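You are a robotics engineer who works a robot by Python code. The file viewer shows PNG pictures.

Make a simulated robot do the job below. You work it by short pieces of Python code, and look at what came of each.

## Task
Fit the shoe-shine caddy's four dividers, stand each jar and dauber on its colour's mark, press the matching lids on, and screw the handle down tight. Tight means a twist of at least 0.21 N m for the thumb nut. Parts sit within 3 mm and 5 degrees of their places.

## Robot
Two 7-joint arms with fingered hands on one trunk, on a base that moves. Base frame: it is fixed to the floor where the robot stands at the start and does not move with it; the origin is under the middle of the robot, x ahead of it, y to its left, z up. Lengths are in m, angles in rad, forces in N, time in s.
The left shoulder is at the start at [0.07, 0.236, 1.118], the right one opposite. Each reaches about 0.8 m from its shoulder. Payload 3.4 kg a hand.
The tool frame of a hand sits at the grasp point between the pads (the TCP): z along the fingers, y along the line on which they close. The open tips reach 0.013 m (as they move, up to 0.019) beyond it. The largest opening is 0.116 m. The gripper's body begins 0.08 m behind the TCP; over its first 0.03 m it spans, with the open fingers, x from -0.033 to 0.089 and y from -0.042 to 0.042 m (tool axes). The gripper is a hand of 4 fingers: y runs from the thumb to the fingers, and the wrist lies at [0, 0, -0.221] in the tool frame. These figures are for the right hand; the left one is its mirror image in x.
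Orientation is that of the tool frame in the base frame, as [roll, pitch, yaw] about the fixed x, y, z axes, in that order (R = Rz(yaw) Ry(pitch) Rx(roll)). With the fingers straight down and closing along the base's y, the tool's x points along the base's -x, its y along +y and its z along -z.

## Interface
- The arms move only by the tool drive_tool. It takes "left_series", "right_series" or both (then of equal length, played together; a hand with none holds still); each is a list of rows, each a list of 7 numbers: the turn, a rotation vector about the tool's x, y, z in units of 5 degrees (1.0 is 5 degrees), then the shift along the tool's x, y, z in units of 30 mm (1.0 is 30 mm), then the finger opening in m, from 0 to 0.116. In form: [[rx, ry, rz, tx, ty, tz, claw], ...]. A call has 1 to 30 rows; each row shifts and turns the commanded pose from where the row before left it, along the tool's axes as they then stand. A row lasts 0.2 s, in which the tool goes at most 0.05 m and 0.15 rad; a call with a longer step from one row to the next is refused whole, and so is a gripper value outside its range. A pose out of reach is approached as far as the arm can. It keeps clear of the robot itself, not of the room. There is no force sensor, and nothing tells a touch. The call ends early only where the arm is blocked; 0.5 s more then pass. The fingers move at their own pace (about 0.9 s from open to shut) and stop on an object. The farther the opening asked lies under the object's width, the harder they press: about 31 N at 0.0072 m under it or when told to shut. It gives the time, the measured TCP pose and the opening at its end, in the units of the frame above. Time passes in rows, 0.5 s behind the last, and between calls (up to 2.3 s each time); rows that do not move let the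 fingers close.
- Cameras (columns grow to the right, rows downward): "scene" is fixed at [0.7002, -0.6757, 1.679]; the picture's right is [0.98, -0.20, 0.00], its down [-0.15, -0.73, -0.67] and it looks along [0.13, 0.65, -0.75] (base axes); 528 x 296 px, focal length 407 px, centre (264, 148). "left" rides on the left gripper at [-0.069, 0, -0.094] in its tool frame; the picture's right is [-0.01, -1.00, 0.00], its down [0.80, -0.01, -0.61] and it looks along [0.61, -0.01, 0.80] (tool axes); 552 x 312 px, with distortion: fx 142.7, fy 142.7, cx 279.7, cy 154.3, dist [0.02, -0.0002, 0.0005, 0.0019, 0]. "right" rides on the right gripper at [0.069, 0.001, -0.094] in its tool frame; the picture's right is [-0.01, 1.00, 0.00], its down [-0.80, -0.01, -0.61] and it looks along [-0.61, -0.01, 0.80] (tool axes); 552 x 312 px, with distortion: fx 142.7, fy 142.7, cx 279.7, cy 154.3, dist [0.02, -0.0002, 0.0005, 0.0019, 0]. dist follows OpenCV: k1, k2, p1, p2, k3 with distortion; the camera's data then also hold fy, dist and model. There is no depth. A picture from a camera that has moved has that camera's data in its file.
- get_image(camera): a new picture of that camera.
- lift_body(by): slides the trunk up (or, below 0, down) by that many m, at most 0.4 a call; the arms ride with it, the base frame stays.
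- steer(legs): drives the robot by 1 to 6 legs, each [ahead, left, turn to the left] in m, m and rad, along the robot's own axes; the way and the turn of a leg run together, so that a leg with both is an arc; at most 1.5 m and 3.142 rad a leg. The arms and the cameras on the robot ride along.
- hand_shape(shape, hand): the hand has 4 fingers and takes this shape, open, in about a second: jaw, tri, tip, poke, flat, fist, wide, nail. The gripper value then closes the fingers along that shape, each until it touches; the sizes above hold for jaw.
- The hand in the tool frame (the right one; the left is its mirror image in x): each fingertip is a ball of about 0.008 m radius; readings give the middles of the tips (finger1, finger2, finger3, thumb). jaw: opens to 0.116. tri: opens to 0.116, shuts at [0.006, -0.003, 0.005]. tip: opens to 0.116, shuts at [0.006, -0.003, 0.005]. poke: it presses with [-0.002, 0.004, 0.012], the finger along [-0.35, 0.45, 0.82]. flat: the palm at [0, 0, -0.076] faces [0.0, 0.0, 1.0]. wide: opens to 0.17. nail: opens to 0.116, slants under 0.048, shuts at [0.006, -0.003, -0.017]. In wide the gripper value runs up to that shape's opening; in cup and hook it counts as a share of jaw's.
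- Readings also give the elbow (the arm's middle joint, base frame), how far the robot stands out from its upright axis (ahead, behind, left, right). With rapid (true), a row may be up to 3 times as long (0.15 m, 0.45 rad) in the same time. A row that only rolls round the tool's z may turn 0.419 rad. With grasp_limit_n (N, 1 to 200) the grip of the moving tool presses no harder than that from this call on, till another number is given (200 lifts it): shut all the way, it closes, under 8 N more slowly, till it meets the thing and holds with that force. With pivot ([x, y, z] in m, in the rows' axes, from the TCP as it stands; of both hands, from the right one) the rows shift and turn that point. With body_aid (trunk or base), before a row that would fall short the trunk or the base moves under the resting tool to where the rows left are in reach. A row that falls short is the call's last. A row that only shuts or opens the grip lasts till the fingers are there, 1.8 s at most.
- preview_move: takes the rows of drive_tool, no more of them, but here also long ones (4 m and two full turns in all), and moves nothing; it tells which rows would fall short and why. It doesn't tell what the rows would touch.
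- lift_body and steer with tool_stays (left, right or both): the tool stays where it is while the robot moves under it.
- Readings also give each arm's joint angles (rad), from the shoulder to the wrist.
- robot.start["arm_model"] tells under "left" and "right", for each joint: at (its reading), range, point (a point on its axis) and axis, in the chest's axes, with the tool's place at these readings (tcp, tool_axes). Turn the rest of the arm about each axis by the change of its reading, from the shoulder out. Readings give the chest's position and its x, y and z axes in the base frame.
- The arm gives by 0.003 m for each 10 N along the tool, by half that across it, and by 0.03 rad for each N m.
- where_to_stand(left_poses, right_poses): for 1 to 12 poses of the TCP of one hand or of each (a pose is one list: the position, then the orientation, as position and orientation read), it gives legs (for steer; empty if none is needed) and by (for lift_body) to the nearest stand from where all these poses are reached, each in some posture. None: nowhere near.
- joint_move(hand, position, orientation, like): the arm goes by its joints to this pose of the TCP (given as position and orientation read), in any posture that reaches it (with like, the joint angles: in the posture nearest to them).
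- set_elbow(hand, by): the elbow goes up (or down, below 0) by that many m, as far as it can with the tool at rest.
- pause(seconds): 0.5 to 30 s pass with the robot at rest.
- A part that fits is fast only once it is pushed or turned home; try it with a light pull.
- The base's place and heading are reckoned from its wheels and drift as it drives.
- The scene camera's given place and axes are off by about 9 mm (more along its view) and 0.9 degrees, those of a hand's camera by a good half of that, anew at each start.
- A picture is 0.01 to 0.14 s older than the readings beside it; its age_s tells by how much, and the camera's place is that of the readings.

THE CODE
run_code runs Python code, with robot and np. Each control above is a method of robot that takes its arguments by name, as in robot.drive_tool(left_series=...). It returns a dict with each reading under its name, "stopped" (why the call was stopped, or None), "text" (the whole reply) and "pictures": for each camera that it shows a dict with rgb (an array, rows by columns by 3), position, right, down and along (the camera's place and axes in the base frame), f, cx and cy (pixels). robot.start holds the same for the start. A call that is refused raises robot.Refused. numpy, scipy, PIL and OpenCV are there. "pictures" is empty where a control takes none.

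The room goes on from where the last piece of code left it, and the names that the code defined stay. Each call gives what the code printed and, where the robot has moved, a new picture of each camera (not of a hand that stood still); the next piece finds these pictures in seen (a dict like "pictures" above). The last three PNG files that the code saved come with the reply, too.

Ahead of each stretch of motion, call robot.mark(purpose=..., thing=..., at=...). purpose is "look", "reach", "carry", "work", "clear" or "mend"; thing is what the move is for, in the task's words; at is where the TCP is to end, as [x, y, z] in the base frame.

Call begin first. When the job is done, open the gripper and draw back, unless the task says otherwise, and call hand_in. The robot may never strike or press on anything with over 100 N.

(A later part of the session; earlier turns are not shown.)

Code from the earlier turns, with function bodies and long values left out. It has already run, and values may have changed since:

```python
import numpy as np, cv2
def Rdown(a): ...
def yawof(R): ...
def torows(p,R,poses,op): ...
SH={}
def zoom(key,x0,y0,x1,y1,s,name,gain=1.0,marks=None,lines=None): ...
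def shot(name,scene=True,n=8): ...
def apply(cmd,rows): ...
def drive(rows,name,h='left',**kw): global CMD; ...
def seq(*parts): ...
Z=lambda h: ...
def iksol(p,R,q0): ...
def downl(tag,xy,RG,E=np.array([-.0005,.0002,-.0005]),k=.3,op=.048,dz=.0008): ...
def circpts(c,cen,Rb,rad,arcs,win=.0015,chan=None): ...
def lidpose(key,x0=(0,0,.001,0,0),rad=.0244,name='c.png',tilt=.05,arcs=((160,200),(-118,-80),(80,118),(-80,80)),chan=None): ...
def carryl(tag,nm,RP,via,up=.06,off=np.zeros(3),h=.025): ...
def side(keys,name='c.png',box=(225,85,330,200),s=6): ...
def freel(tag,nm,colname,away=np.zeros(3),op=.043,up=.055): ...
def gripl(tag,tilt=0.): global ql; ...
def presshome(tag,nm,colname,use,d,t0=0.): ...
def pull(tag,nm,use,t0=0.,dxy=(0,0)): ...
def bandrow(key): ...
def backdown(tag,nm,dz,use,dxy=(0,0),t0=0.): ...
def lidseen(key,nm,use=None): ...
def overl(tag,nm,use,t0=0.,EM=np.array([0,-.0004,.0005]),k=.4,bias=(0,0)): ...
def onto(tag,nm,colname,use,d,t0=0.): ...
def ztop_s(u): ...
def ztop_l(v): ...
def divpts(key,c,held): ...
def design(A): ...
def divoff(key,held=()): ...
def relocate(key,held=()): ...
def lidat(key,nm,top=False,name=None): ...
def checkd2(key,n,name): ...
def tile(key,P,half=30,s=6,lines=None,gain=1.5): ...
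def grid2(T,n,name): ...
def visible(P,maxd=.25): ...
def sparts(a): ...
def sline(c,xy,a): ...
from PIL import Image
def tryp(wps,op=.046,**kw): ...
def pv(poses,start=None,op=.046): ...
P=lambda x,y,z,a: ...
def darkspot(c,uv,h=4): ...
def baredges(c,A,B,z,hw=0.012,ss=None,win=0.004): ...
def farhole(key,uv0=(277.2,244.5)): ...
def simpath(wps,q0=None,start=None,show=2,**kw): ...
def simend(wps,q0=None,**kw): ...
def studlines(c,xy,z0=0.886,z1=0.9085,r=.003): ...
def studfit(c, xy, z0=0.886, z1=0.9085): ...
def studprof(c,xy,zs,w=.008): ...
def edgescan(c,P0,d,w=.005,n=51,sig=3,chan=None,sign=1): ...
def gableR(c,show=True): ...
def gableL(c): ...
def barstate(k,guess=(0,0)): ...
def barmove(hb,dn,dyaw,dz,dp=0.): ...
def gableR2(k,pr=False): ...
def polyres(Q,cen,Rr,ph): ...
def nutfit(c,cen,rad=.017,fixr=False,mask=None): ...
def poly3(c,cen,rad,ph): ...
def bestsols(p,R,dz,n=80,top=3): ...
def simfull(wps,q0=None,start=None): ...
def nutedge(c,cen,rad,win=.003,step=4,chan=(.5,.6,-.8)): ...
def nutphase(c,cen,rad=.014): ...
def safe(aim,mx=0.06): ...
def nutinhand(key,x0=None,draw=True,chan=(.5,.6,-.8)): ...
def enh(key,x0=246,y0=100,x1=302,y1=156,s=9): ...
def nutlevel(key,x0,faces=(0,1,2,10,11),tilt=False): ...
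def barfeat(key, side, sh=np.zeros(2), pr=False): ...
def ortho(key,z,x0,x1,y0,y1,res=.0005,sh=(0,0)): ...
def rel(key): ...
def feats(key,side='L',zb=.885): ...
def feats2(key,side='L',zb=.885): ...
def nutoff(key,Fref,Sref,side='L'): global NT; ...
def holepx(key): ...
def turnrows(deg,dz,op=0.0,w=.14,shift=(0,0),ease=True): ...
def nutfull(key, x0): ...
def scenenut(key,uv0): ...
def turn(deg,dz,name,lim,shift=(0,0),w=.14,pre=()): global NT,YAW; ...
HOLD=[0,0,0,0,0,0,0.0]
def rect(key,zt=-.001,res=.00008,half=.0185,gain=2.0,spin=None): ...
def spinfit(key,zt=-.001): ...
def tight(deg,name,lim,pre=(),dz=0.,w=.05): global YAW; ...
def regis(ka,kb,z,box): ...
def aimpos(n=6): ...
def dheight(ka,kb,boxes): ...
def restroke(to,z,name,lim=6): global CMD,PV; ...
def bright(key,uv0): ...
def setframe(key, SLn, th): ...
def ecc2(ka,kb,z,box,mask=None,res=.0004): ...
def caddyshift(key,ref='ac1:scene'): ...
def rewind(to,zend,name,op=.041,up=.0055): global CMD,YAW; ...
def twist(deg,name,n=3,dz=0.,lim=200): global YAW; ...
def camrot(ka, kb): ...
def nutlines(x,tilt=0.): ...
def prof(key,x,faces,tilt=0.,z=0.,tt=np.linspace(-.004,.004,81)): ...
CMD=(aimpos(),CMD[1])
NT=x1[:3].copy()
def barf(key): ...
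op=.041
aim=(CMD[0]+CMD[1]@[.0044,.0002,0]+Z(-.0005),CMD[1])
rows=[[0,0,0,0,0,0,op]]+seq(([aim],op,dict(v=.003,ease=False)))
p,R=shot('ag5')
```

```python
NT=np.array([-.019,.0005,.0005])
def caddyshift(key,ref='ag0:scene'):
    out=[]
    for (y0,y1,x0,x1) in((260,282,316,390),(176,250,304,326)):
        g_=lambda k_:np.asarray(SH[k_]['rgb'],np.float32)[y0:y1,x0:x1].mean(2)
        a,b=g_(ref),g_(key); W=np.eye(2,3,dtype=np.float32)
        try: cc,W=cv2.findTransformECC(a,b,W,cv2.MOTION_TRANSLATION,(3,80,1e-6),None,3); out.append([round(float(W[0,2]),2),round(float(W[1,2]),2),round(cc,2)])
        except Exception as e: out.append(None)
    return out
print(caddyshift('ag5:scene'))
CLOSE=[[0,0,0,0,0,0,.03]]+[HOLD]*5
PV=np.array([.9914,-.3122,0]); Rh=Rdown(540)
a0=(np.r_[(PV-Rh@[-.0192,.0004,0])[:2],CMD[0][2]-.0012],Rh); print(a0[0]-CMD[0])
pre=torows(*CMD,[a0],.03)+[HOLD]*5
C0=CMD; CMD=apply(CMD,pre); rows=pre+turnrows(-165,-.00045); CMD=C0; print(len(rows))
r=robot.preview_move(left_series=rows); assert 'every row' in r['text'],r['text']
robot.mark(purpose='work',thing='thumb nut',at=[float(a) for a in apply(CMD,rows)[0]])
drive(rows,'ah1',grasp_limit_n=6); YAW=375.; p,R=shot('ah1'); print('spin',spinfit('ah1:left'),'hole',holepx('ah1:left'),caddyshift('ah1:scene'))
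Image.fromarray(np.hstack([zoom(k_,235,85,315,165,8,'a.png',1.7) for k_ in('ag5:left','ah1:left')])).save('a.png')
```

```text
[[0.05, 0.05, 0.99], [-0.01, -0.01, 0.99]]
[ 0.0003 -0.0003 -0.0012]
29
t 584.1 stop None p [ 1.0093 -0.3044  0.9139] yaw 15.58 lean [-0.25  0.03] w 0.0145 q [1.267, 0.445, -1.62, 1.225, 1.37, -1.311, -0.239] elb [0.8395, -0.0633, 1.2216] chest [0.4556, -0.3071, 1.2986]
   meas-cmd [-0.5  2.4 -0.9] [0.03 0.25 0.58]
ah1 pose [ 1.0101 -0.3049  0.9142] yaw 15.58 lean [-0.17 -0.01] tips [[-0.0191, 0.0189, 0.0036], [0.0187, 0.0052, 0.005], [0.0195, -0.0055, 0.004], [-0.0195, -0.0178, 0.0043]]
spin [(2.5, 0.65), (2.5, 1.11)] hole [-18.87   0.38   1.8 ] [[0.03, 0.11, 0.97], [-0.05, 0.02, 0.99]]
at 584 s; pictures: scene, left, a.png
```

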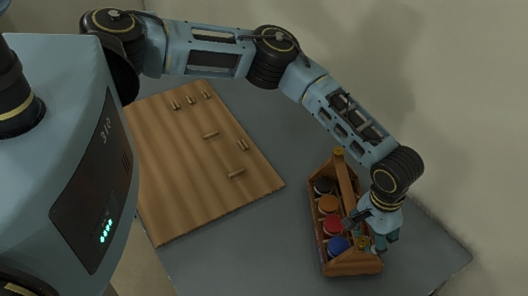

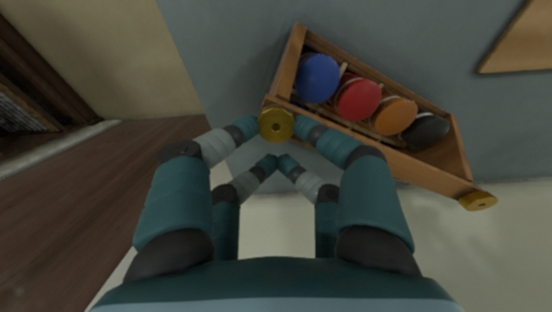

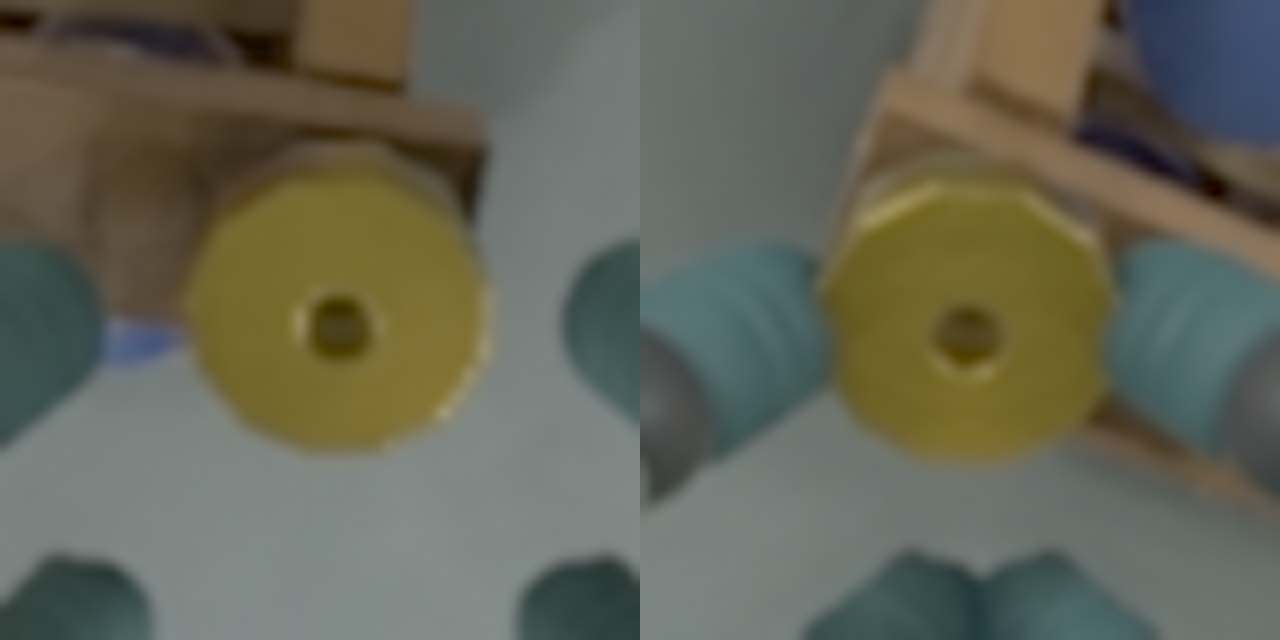

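```python
def stroke(deg,name,dz=0.,pre=(),lim=6,w=.14):
    global CMD,YAW
    C0=CMD; CMD=apply(CMD,pre); rows=list(pre)+turnrows(deg,dz,w=w); CMD=C0
    r=robot.preview_move(left_series=rows); assert 'every row' in r['text'],r['text']
    robot.mark(purpose='work',thing='thumb nut',at=[float(a) for a in apply(CMD,rows)[0]])
    drive(rows,name,grasp_limit_n=lim); YAW+=deg; p,R=shot(name)
    print('  lag',round((yawof(R)-yawof(CMD[1])+180)%360-180,2),'spin',spinfit(name+':left'),'hole',holepx(name+':left'),caddyshift(name+':scene'))
stroke(-135,'ah2',dz=-.0004)
Image.fromarray(np.hstack([zoom(k_,235,85,315,165,8,'a.png',1.7) for k_ in('ah1:left','ah2:left')])).save('a.png')
```

```text
t 588.4 stop None p [ 0.983  -0.3274  0.9137] yaw 240.25 lean [-0.26 -0.05] w 0.0145 q [1.323, 0.417, -1.73, 1.306, 1.414, -1.264, -2.484] elb [0.8451, -0.0714, 1.2311] chest [0.4569, -0.3056, 1.3015]
   meas-cmd [ 0.9  1.6 -0.7] [-0.05  0.26  0.25]
ah2 pose [ 0.9829 -0.3271  0.9144] yaw 240.24 lean [-0.22 -0.09] tips [[-0.0196, 0.0206, 0.0039], [0.0187, 0.0052, 0.005], [0.0195, -0.0055, 0.004], [-0.0195, -0.0178, 0.0043]]
  lag 0.24 spin [(-1.5, 0.72), (3.0, 0.74)] hole [-18.5   1.1   1.8] [[0.04, 0.19, 0.93], [0.01, 0.03, 0.97]]
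at 588 s; pictures: scene, left, a.png
```

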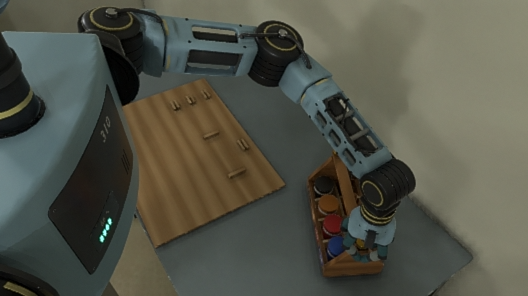

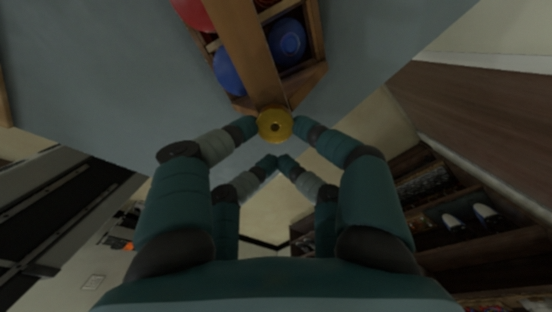

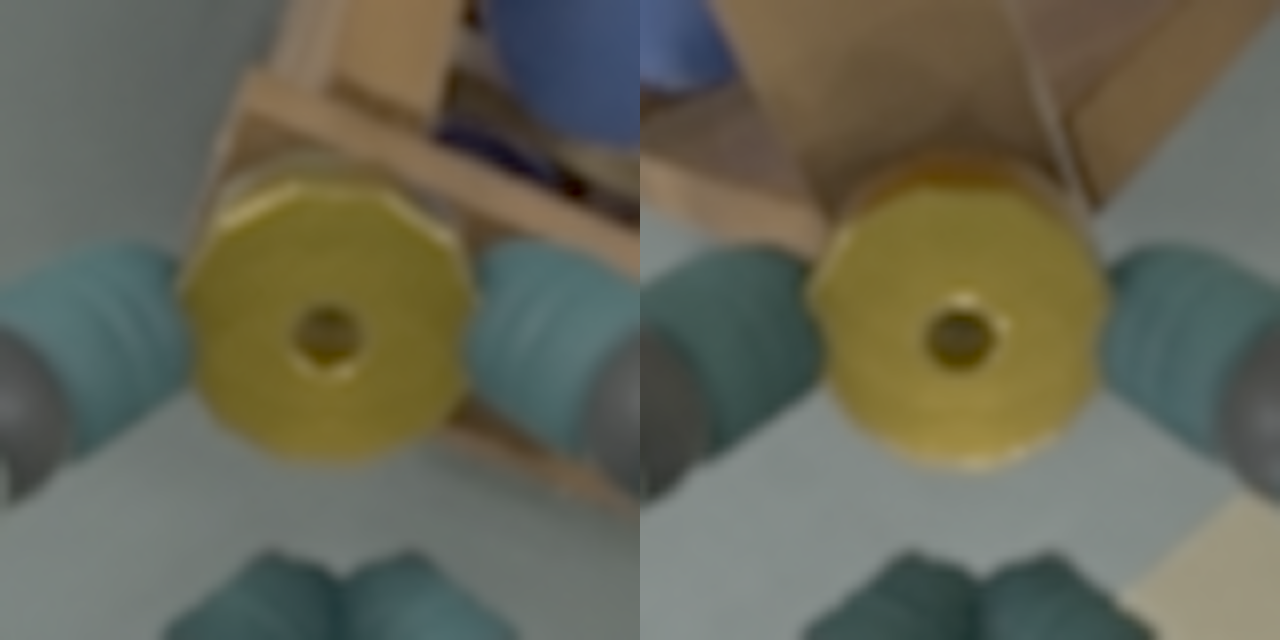

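```python
print(CMD[0],PV)
x=rewind(540,.9142,'ah3')
Image.fromarray(np.hstack([zoom(k_,235,85,315,165,8,'a.png',1.7) for k_ in('ag5:left','ah3:left')])).save('a.png')
```

```text
[ 0.9821 -0.329   0.9144] [ 0.9914 -0.3122  0.    ]
t 595.0 stop None p [ 0.9718 -0.3125  0.9144] yaw 180.55 lean [-0.34 -0.09] w 0.0412 q [1.15, 0.492, -1.48, 1.403, 1.225, -1.401, 2.747] elb [0.8299, -0.0498, 1.2014] chest [0.4557, -0.3059, 1.2994]
   meas-cmd [-0.4  0.1  0.2] [-0.09  0.34  0.55]
ah3 pose [ 0.9728 -0.3118  0.9148] yaw 180.47 lean [-0.35 -0.09] tips [[-0.0192, 0.0283, 0.0057], [0.0179, 0.0282, 0.0049], [0.0181, -0.028, 0.0054], [-0.0191, -0.0286, 0.0048]]
caddy px [[-0.01, 0.2, 0.93], [-0.0, 0.0, 0.99]]
aim diff [-0.3  0.6  1. ]
ah3:left nut [-18.2   1.5   1.2] spin 2.6 res 0.06 35
  hole [-17.9    1.42   1.8 ] nut top [ 0.9909 -0.3101  0.9135]
at 595 s; pictures: scene, left, a.png
```

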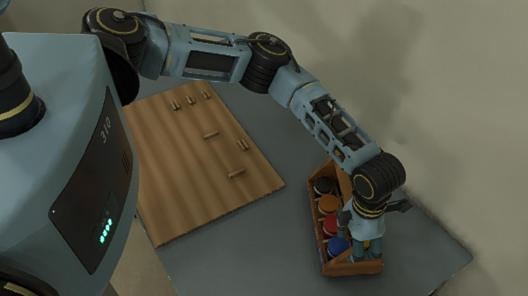

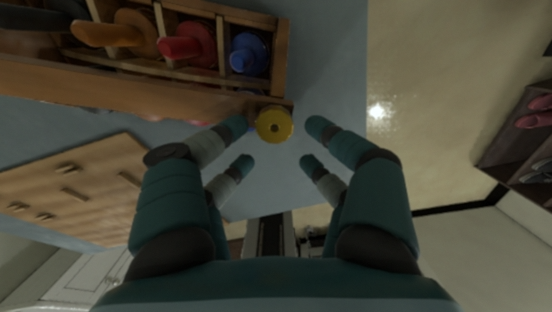

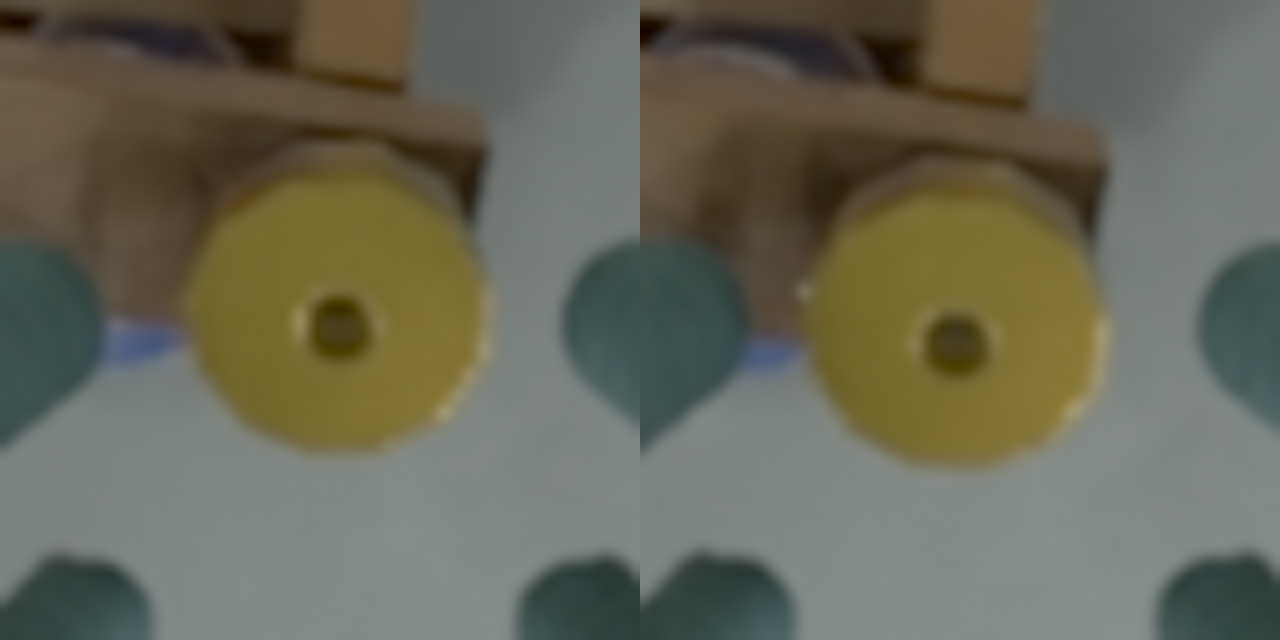

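```python
def begin_stroke(x,k=.6):
    global PV
    d=CMD[1]@np.r_[(x[:2]-[-.0192,.0005])*k,0]; a0=(CMD[0]+np.r_[d[:2],0],CMD[1]); PV=np.r_[(a0[0]+a0[1]@[-.0192,.0004,0])[:2],0]; print('PV',PV)
    return torows(*CMD,[a0],.03)+[HOLD]*5
stroke(-165,'ah4',dz=-.00045,pre=begin_stroke(x))
stroke(-135,'ah5',dz=-.0004)
Image.fromarray(np.hstack([zoom(k_,235,85,315,165,8,'a.png',1.7) for k_ in('ah4:left','ah5:left')])).save('a.png')
```

```text
PV [ 0.9908 -0.3116  0.    ]
t 601.7 stop None p [ 1.0095 -0.3036  0.9145] yaw 15.41 lean [-0.09 -0.12] w 0.0141 q [1.274, 0.447, -1.635, 1.225, 1.381, -1.299, -0.244] elb [0.8394, -0.0578, 1.223] chest [0.4556, -0.3062, 1.2998]
   meas-cmd [0.3 2.6 0.7] [-0.12  0.09  0.41]
ah4 pose [ 1.0099 -0.3045  0.9146] yaw 15.37 lean [-0.1  -0.09] tips [[-0.0198, 0.0205, 0.005], [0.0188, 0.0062, 0.0047], [0.0188, -0.006, 0.005], [-0.018, -0.0183, 0.0035]]
  lag 0.37 spin [(-0.5, 1.03), (0.5, 0.65)] hole [-19.5    0.88   1.8 ] [[0.07, 0.15, 0.96], [0.01, 0.05, 0.97]]
t 606.0 stop None p [ 0.9825 -0.328   0.9156] yaw 240.88 lean [-0.11 -0.13] w 0.0142 q [1.339, 0.417, -1.747, 1.312, 1.426, -1.255, -2.47] elb [0.8457, -0.0702, 1.2379] chest [0.4559, -0.306, 1.2994]
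   meas-cmd [1.  0.4 2.2] [-0.13  0.11  0.88]
ah5 pose [ 0.9828 -0.3271  0.9151] yaw 240.83 lean [-0.12 -0.08] tips [[-0.019, 0.0204, 0.0042], [0.0188, 0.0062, 0.0047], [0.0188, -0.006, 0.005], [-0.018, -0.0183, 0.0035]]
  lag 0.83 spin [(-9.5, 0.49), (2.5, 0.73)] hole [-18.91   0.98   1.8 ] [[-0.01, 0.12, 0.95], [-0.03, 0.01, 0.99]]
at 606 s; pictures: scene, left, a.png
```

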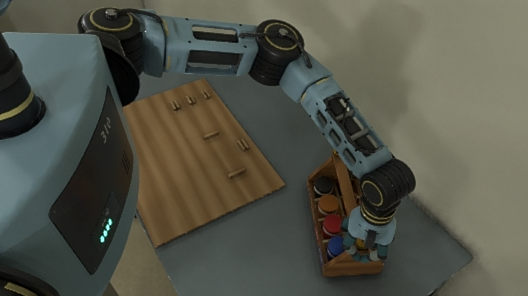

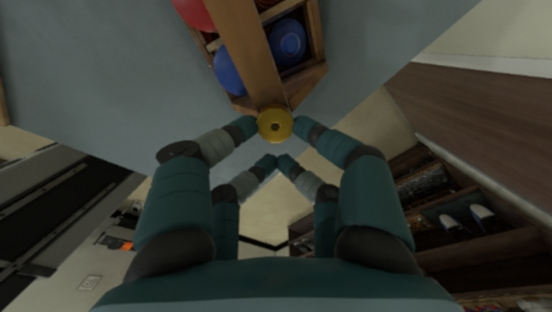

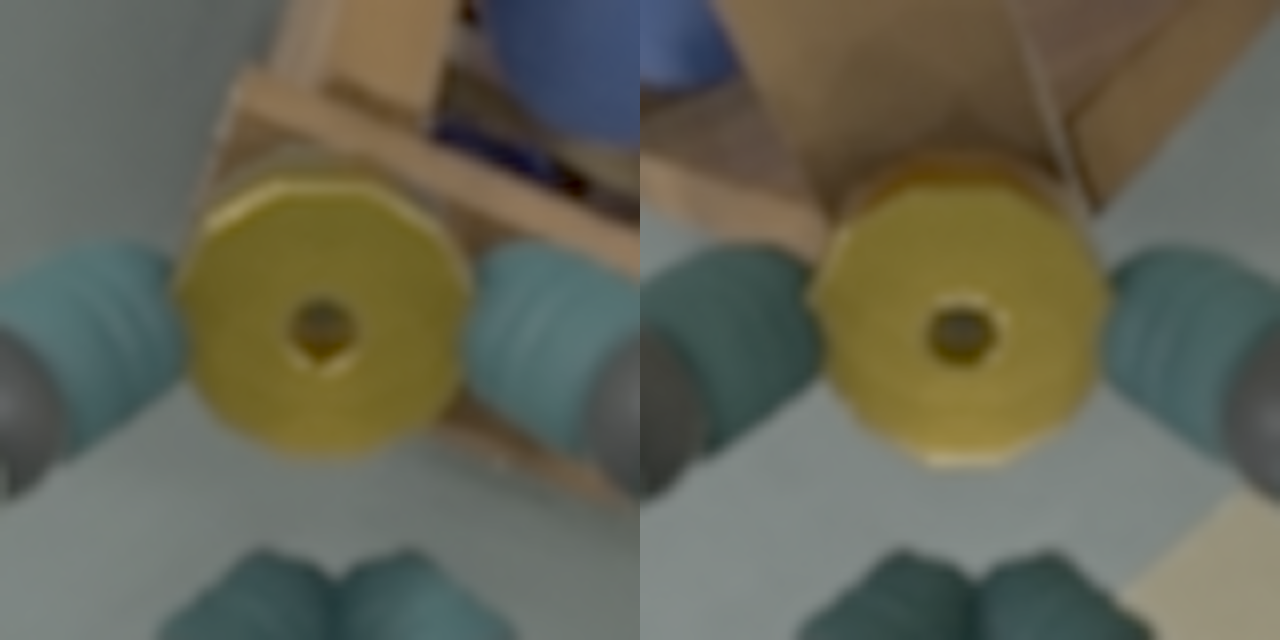

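```python
ap_=aimpos(); print(ap_-CMD[0]); PV[:2]+=(ap_-CMD[0])[:2]; CMD=(ap_,CMD[1])
x=rewind(540,.9135,'ah6')
Image.fromarray(np.hstack([zoom(k_,235,85,315,165,8,'a.png',1.7) for k_ in('ah3:left','ah6:left')])).save('a.png')
```

```text
[0.001  0.0003 0.0012]
t 612.6 stop None p [ 0.9726 -0.3126  0.9126] yaw 180.44 lean [-0.34  0.15] w 0.0416 q [1.157, 0.494, -1.496, 1.403, 1.232, -1.393, 2.749] elb [0.8292, -0.0493, 1.2] chest [0.4557, -0.306, 1.2995]
   meas-cmd [-0.  -1.  -0.9] [0.15 0.34 0.43]
ah6 pose [ 0.9724 -0.3125  0.9135] yaw 180.38 lean [-0.36  0.1 ] tips [[-0.0185, 0.0281, 0.005], [0.0189, 0.0276, 0.0036], [0.0194, -0.0298, 0.0039], [-0.0172, -0.0273, 0.0042]]
caddy px [[-0.0, 0.25, 0.92], [-0.05, 0.01, 0.99]]
aim diff [0.2 0.4 0. ]
ah6:left nut [-18.2   1.    1.5] spin -1.1 res 0.04 35
  hole [-18.05   0.93   1.8 ] nut top [ 0.9906 -0.3114  0.9119]
at 613 s; pictures: scene, left, a.png
```

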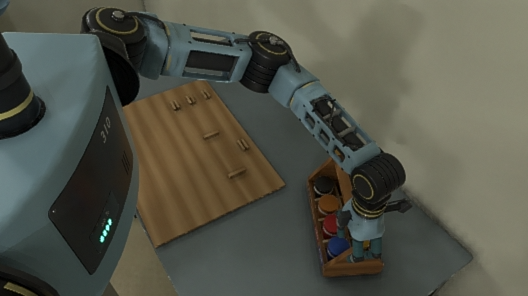

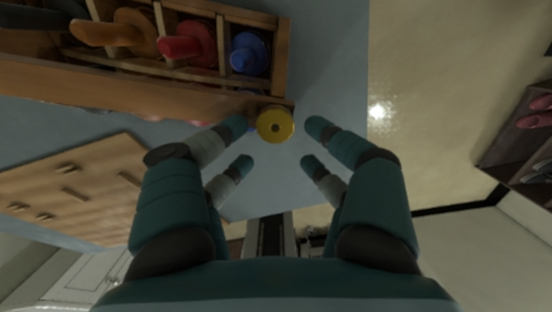

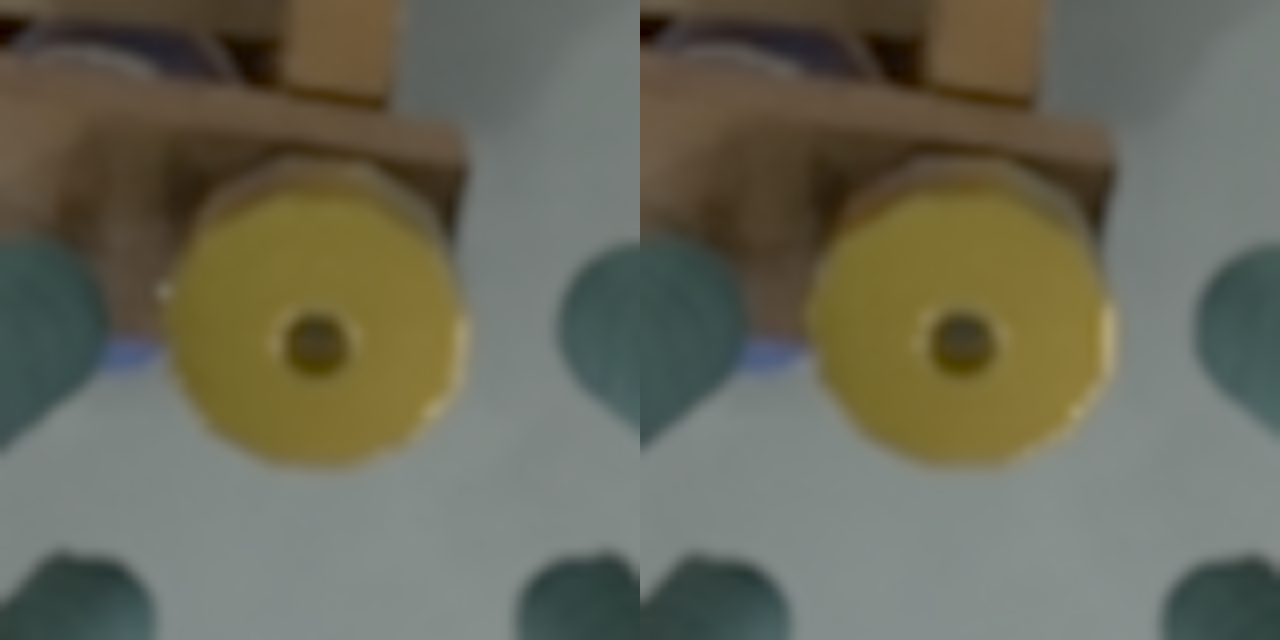

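```python
stroke(-165,'ah7',dz=-.0002,pre=begin_stroke(x))
Image.fromarray(np.hstack([rect(k_) for k_ in('ah1:left','ah4:left','ah7:left')])).save('a.png')
```

```text
PV [ 0.9912 -0.311   0.    ]
t 619.5 stop None p [ 1.0105 -0.3053  0.9128] yaw 16.10 lean [-0.04  0.14] w 0.0223 q [1.283, 0.443, -1.656, 1.22, 1.391, -1.286, -0.23] elb [0.844, -0.0674, 1.2257] chest [0.4562, -0.306, 1.3019]
   meas-cmd [ 0.9  0.3 -0.5] [0.14 0.04 1.1 ]
ah7 pose [ 1.0106 -0.3046  0.913 ] yaw 16.06 lean [-0.06  0.11] tips [[-0.0193, 0.0193, 0.0055], [0.0189, 0.0136, 0.0037], [0.0189, -0.0154, 0.0028], [-0.019, -0.0193, 0.0042]]
  lag 1.06 spin [(0.5, 0.92), (3.5, 0.54)] hole [-19.8    0.46   1.8 ] [[0.08, 0.03, 0.99], [-0.03, 0.0, 0.99]]
at 619 s; pictures: scene, left, a.png
```

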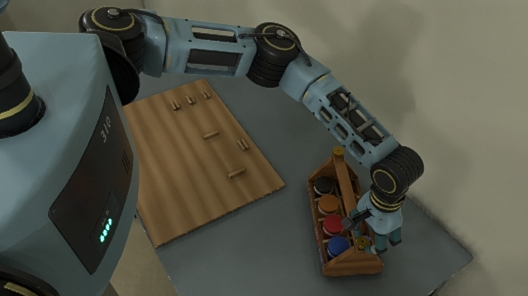

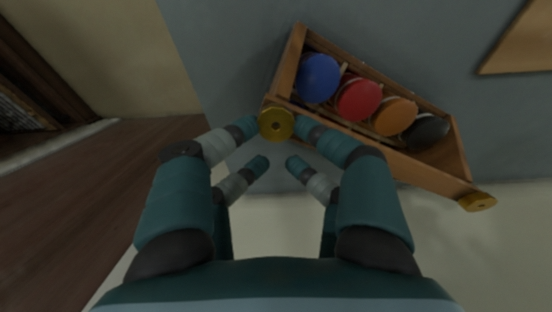

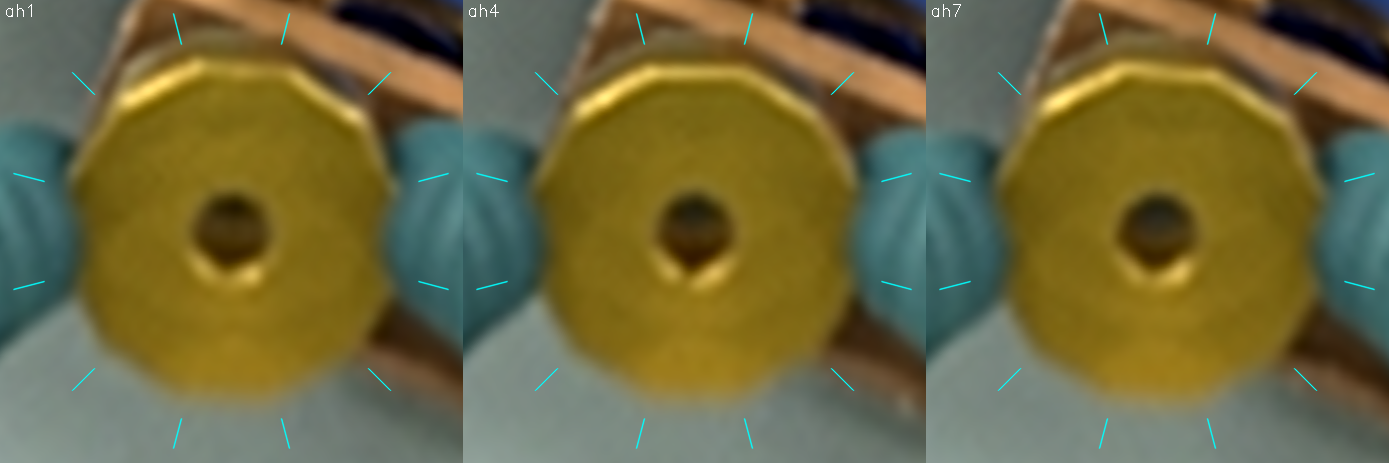

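```python
stroke(-135,'ah8',dz=-.0002)
Image.fromarray(np.hstack([rect(k_) for k_ in('ah2:left','ah5:left','ah8:left')])).save('a.png')
```

```text
t 623.9 stop None p [ 0.9805 -0.3276  0.9135] yaw 240.71 lean [0.11 0.01] w 0.0222 q [1.349, 0.419, -1.763, 1.318, 1.435, -1.246, -2.466] elb [0.8423, -0.0714, 1.236] chest [0.4553, -0.3055, 1.2983]
   meas-cmd [-1.5  0.2  0.4] [ 0.   -0.11  0.71]
ah8 pose [ 0.9811 -0.3271  0.9137] yaw 240.68 lean [ 0.06 -0.04] tips [[-0.0192, 0.0189, 0.0043], [0.0188, 0.0112, 0.0023], [0.019, -0.0124, 0.0021], [-0.019, -0.0193, 0.0042]]
  lag 0.68 spin [(-5.0, 0.77), (0.5, 1.23)] hole [-18.95   0.04   1.8 ] [[0.03, 0.29, 0.9], [0.02, 0.03, 0.97]]
at 624 s; pictures: scene, left, a.png
```

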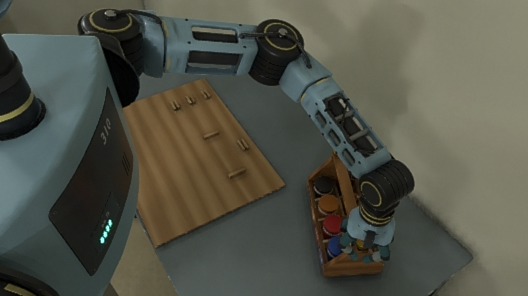

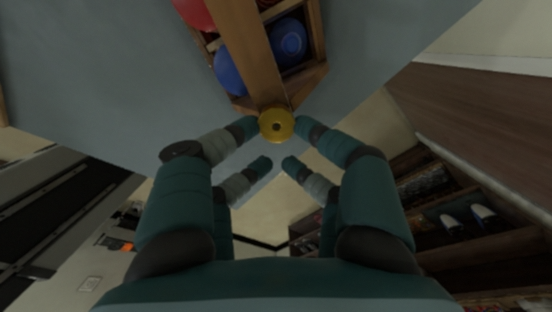

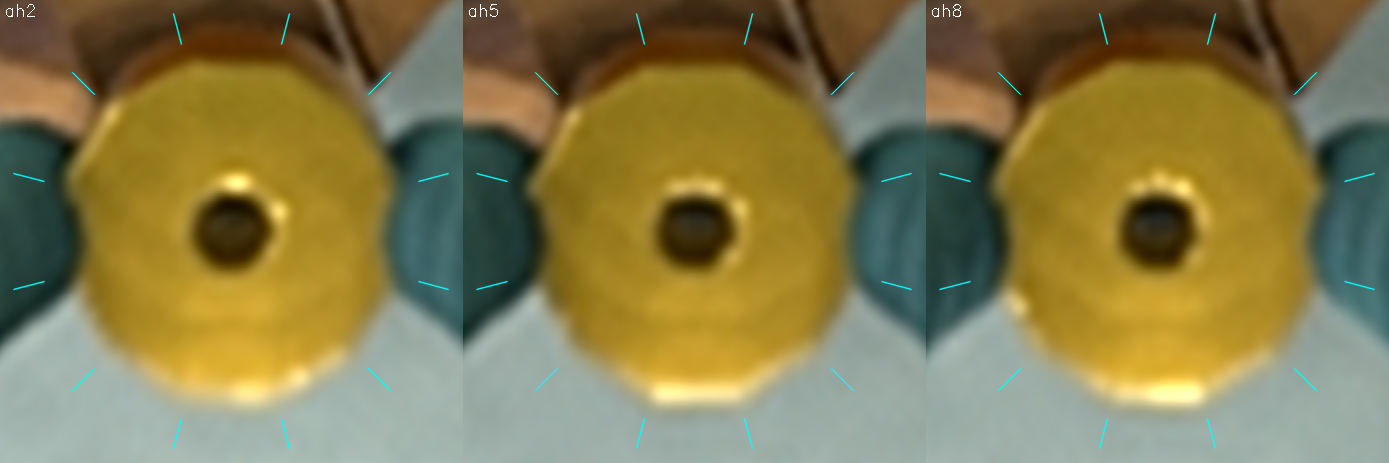

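```python
ap_=aimpos(); print(ap_-CMD[0]); PV[:2]+=(ap_-CMD[0])[:2]; CMD=(ap_,CMD[1])
x=rewind(540,.9131,'ah9')
Image.fromarray(np.hstack([zoom(k_,235,85,315,165,8,'a.png',1.7) for k_ in('ah6:left','ah9:left')])).save('a.png')
```

```text
[0.0002 0.0001 0.0008]
t 630.4 stop None p [ 0.9722 -0.3118  0.9129] yaw 180.78 lean [-0.4  -0.33] w 0.0414 q [1.162, 0.499, -1.508, 1.403, 1.243, -1.375, 2.751] elb [0.8274, -0.0444, 1.2035] chest [0.4571, -0.3068, 1.3017]
   meas-cmd [-0.  -0.5 -0.2] [-0.32  0.4   0.78]
ah9 pose [ 0.9726 -0.3109  0.9137] yaw 180.77 lean [-0.43 -0.37] tips [[-0.0189, 0.0275, 0.0048], [0.0186, 0.0281, 0.0038], [0.0187, -0.0283, 0.0051], [-0.019, -0.0279, 0.0036]]
caddy px [[-0.03, 0.16, 0.95], [-0.01, -0.01, 0.99]]
aim diff [-0.1  0.  -0.5]
ah9:left nut [-17.9   0.2   1.3] spin 0.9 res 0.06 35
  hole [-17.69   0.03   1.8 ] nut top [ 0.9905 -0.3105  0.9123]
at 630 s; pictures: scene, left, a.png
```

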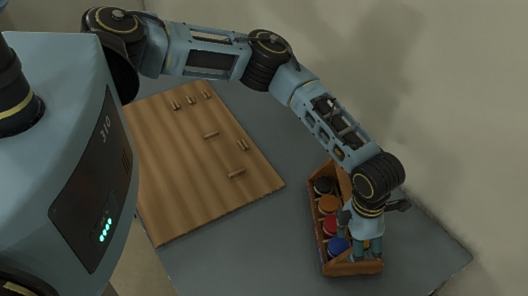

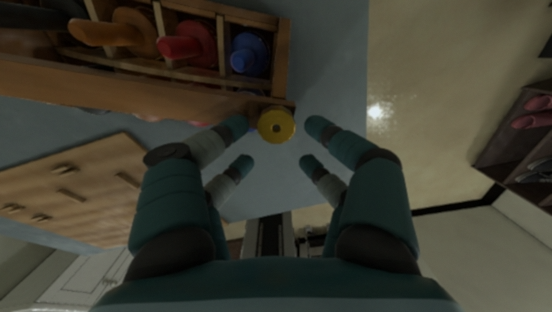

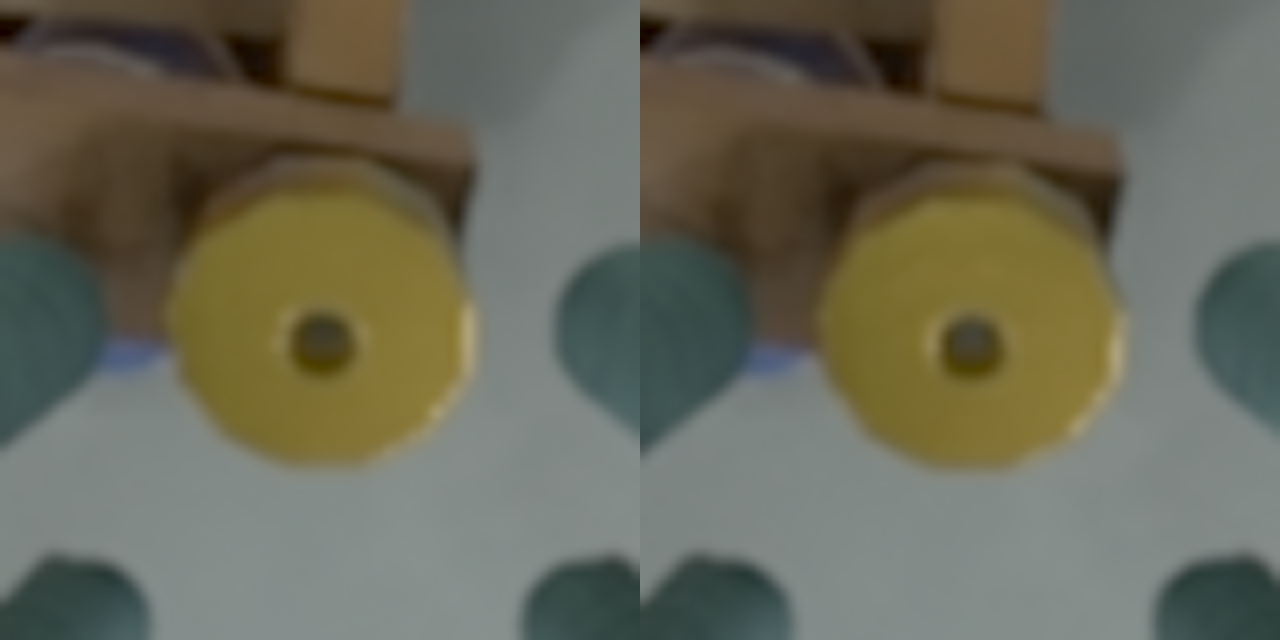

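```python
stroke(-105,'ai1',dz=-.0001,pre=begin_stroke(x))
Image.fromarray(np.hstack([rect(k_) for k_ in('ah9:left','ai1:left')])).save('a.png')
```

```text
PV [ 0.9907 -0.3111  0.    ]
t 635.4 stop None p [ 0.9954 -0.2924  0.911 ] yaw 75.80 lean [-0.28 -0.05] w 0.0215 q [1.248, 0.517, -1.611, 1.337, 1.34, -1.314, 0.853] elb [0.8351, -0.0455, 1.2215] chest [0.4569, -0.3051, 1.301]
   meas-cmd [ 0.1  0.  -2. ] [-0.04  0.28  0.8 ]
ai1 pose [ 0.9955 -0.2922  0.9119] yaw 75.79 lean [-0.3  -0.03] tips [[-0.0188, 0.0199, 0.0046], [0.0187, 0.0116, 0.0018], [0.0191, -0.0096, 0.0021], [-0.0193, -0.0189, 0.0045]]
  lag 0.79 spin [(11.0, 0.98), (7.0, 0.29)] hole [-17.9    0.36   1.8 ] [[0.05, 0.03, 1.0], [-0.01, 0.01, 0.99]]
at 635 s; pictures: scene, left, a.png
```

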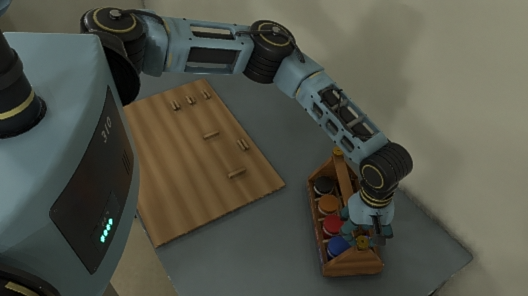

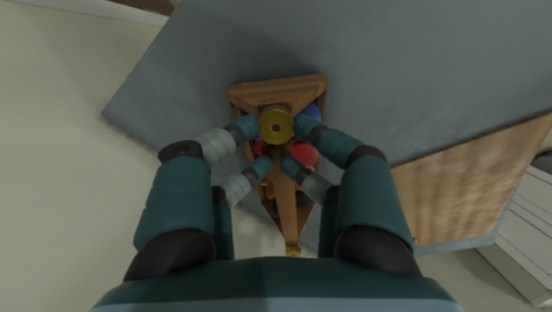

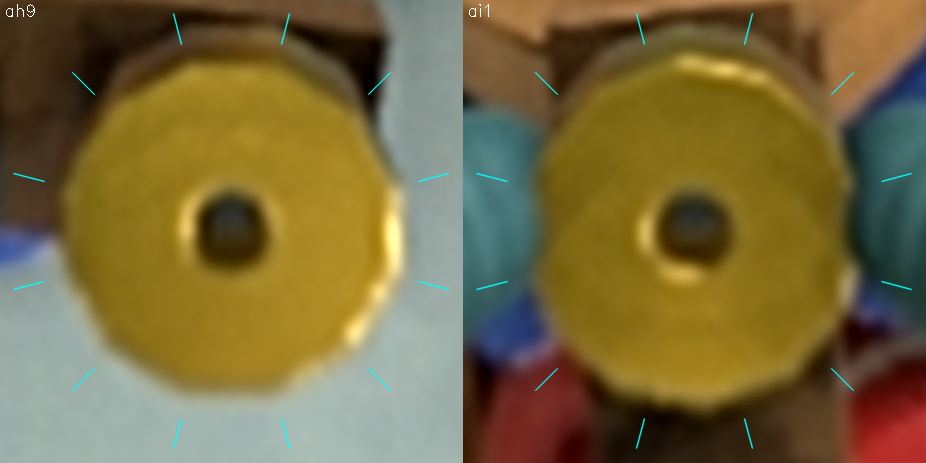

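```python
ap_=aimpos(); print(ap_-CMD[0])
stroke(-45,'ai2',dz=.0012,w=.11)
Image.fromarray(np.hstack([rect(k_) for k_ in('ai1:left','ai2:left')])).save('a.png')
```

```text
[-0.0009  0.0006 -0.0003]
t 637.7 stop None p [ 1.0087 -0.3004  0.9131] yaw 30.77 lean [-0.15  0.02] w 0.0203 q [1.272, 0.466, -1.639, 1.253, 1.375, -1.295, 0.035] elb [0.838, -0.0553, 1.2233] chest [0.4556, -0.3054, 1.3001]
   meas-cmd [ 1.6  0.7 -1.1] [0.02 0.15 0.77]
ai2 pose [ 1.0083 -0.3003  0.9137] yaw 30.74 lean [-0.11 -0.  ] tips [[-0.0191, 0.0187, 0.004], [0.0193, 0.0094, 0.0015], [0.0181, -0.0082, 0.0022], [-0.0193, -0.0189, 0.0045]]
  lag 0.74 spin [(4.5, 0.89), (1.5, 0.37)] hole [-19.03   0.29   1.8 ] [[0.04, 0.06, 0.99], [-0.05, -0.03, 0.99]]
at 638 s; pictures: scene, left, a.png
```

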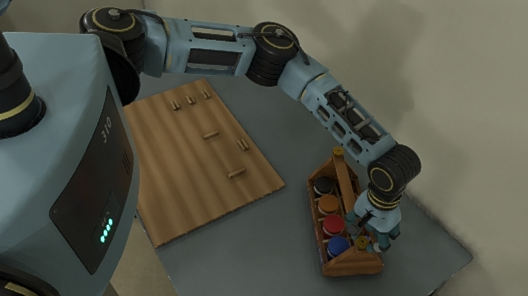

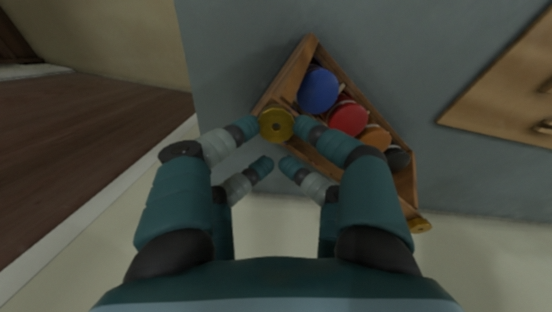

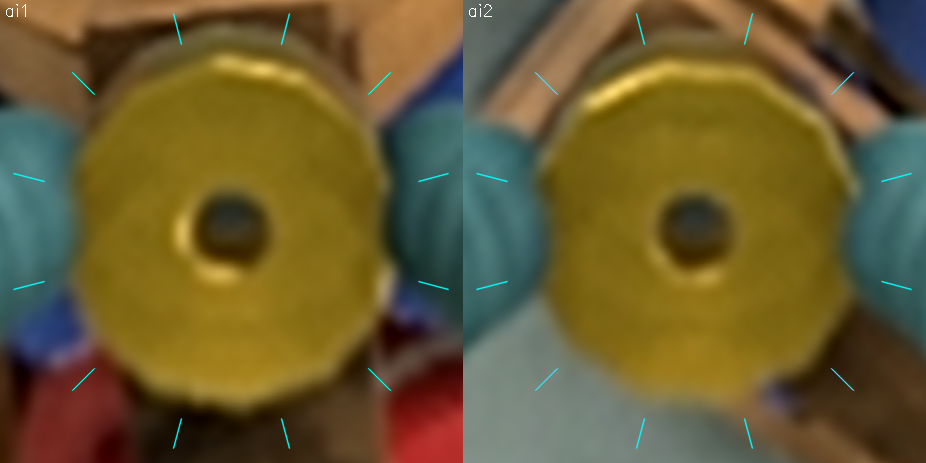

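```python
stroke(-45,'ai3',dz=0.,w=.11)
Image.fromarray(np.hstack([rect(k_) for k_ in('ai2:left','ai3:left')])).save('a.png')
```

```text
t 640.0 stop None p [ 1.0093 -0.3155  0.9137] yaw 346.02 lean [-0.06 -0.02] w 0.0226 q [1.295, 0.408, -1.674, 1.192, 1.407, -1.278, -0.75] elb [0.8422, -0.0722, 1.2254] chest [0.4553, -0.3066, 1.3022]
   meas-cmd [-0.   0.1 -0.5] [-0.02  0.06  1.02]
ai3 pose [ 1.0095 -0.3147  0.9138] yaw 346.05 lean [-0.06 -0.05] tips [[-0.0187, 0.0202, 0.0044], [0.0188, 0.0143, 0.0032], [0.0196, -0.0135, 0.0025], [-0.0193, -0.0189, 0.0045]]
  lag 1.05 spin [(1.5, 0.99), (5.0, 0.75)] hole [-19.22   0.49   1.8 ] [[-0.03, 0.11, 0.96], [-0.05, -0.02, 0.99]]
at 640 s; pictures: scene, left, a.png
```

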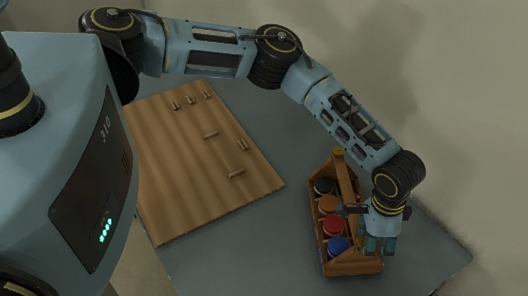

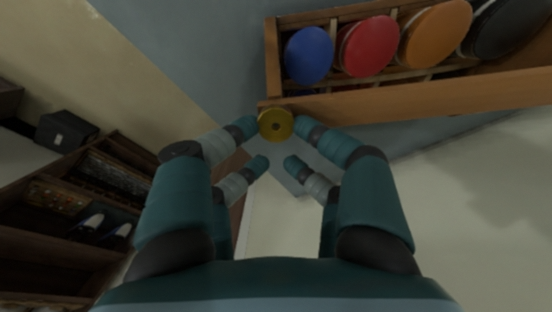

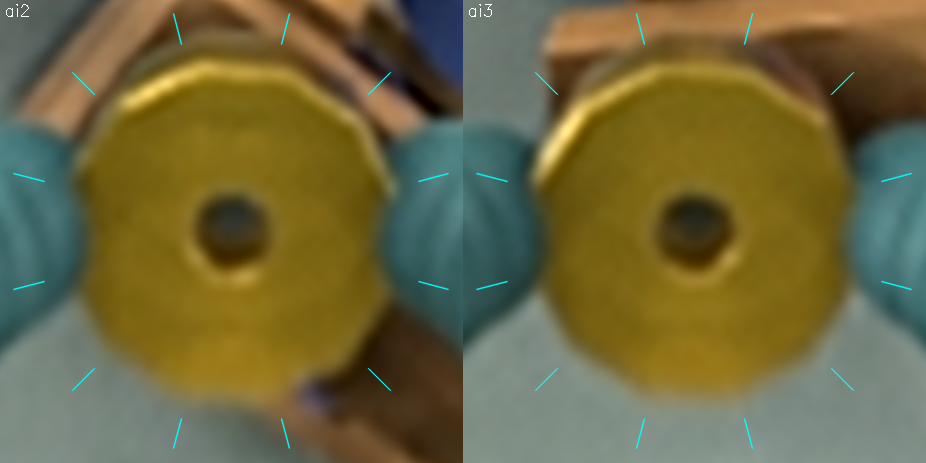

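```python
stroke(-105,'ai4',dz=-.0006)
Image.fromarray(np.hstack([rect(k_) for k_ in('ah8:left','ai3:left','ai4:left')])).save('a.png')
```

```text
t 643.7 stop None p [ 0.9822 -0.3266  0.9137] yaw 240.71 lean [-0.06 -0.03] w 0.0226 q [1.332, 0.419, -1.747, 1.307, 1.424, -1.25, -2.475] elb [0.8435, -0.0748, 1.2355] chest [0.4557, -0.3066, 1.303]
   meas-cmd [0.8 1.3 0.1] [-0.03  0.06  0.71]
ai4 pose [ 0.9821 -0.3261  0.914 ] yaw 240.74 lean [-0.09 -0.04] tips [[-0.0187, 0.0191, 0.0047], [0.0188, 0.0143, 0.0032], [0.0196, -0.0135, 0.0025], [-0.0193, -0.0189, 0.0045]]
  lag 0.74 spin [(-2.5, 0.63), (-1.0, 1.29)] hole [-18.9   -0.02   1.8 ] [[-0.02, 0.3, 0.9], [0.0, 0.02, 0.97]]
at 644 s; pictures: scene, left, a.png
```

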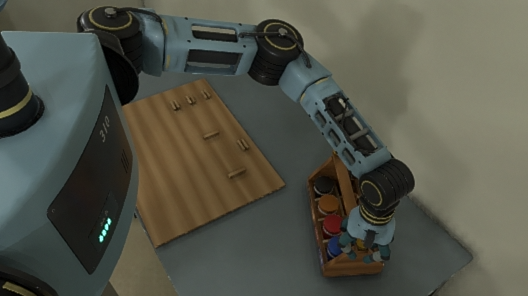

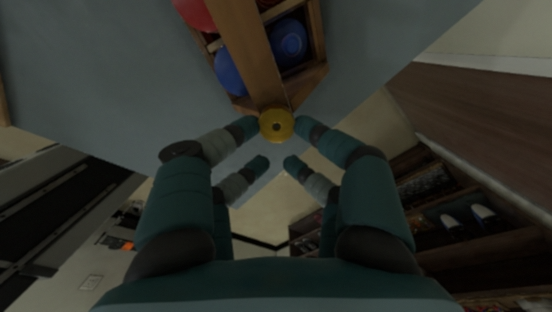

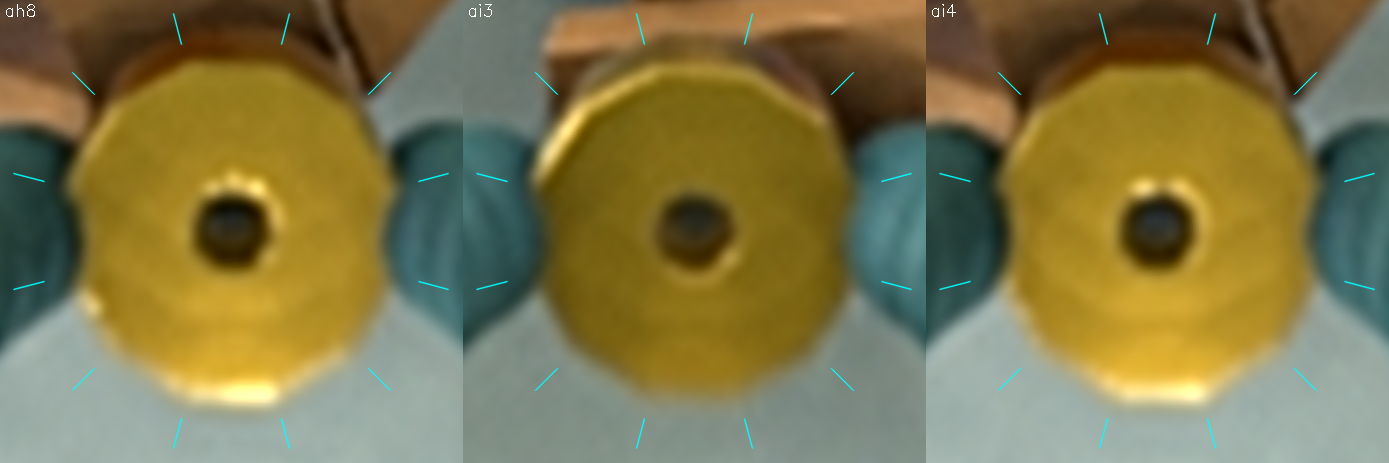

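```python
ap_=aimpos(); print(ap_-CMD[0]); PV[:2]+=(ap_-CMD[0])[:2]; CMD=(ap_,CMD[1])
x=rewind(540,.9131,'ai5')
Image.fromarray(np.hstack([rect(k_) for k_ in('ag5:left','ah9:left','ai5:left')])).save('a.png')
```

```text
[-0.0001 -0.      0.0006]
t 650.4 stop None p [ 0.9717 -0.31    0.9129] yaw 180.89 lean [-0.46 -0.04] w 0.0409 q [1.169, 0.497, -1.515, 1.407, 1.246, -1.381, 2.761] elb [0.8277, -0.0449, 1.2008] chest [0.4552, -0.3062, 1.3003]
   meas-cmd [ 0.3  1.5 -0.2] [-0.04  0.46  0.89]
ai5 pose [ 0.9718 -0.3102  0.9132] yaw 180.87 lean [-0.4  -0.01] tips [[-0.0191, 0.0282, 0.0048], [0.0186, 0.0279, 0.0041], [0.019, -0.0282, 0.0053], [-0.0194, -0.0281, 0.0042]]
caddy px [[-0.05, 0.17, 0.95], [-0.06, -0.01, 0.99]]
aim diff [-0.3 -0.3 -0. ]
ai5:left nut [-19.2   0.3   2.3] spin -2.0 res 0.07 35
  hole [-19.49   0.16   1.8 ] nut top [ 0.991  -0.3097  0.9108]
at 650 s; pictures: scene, left, a.png
```

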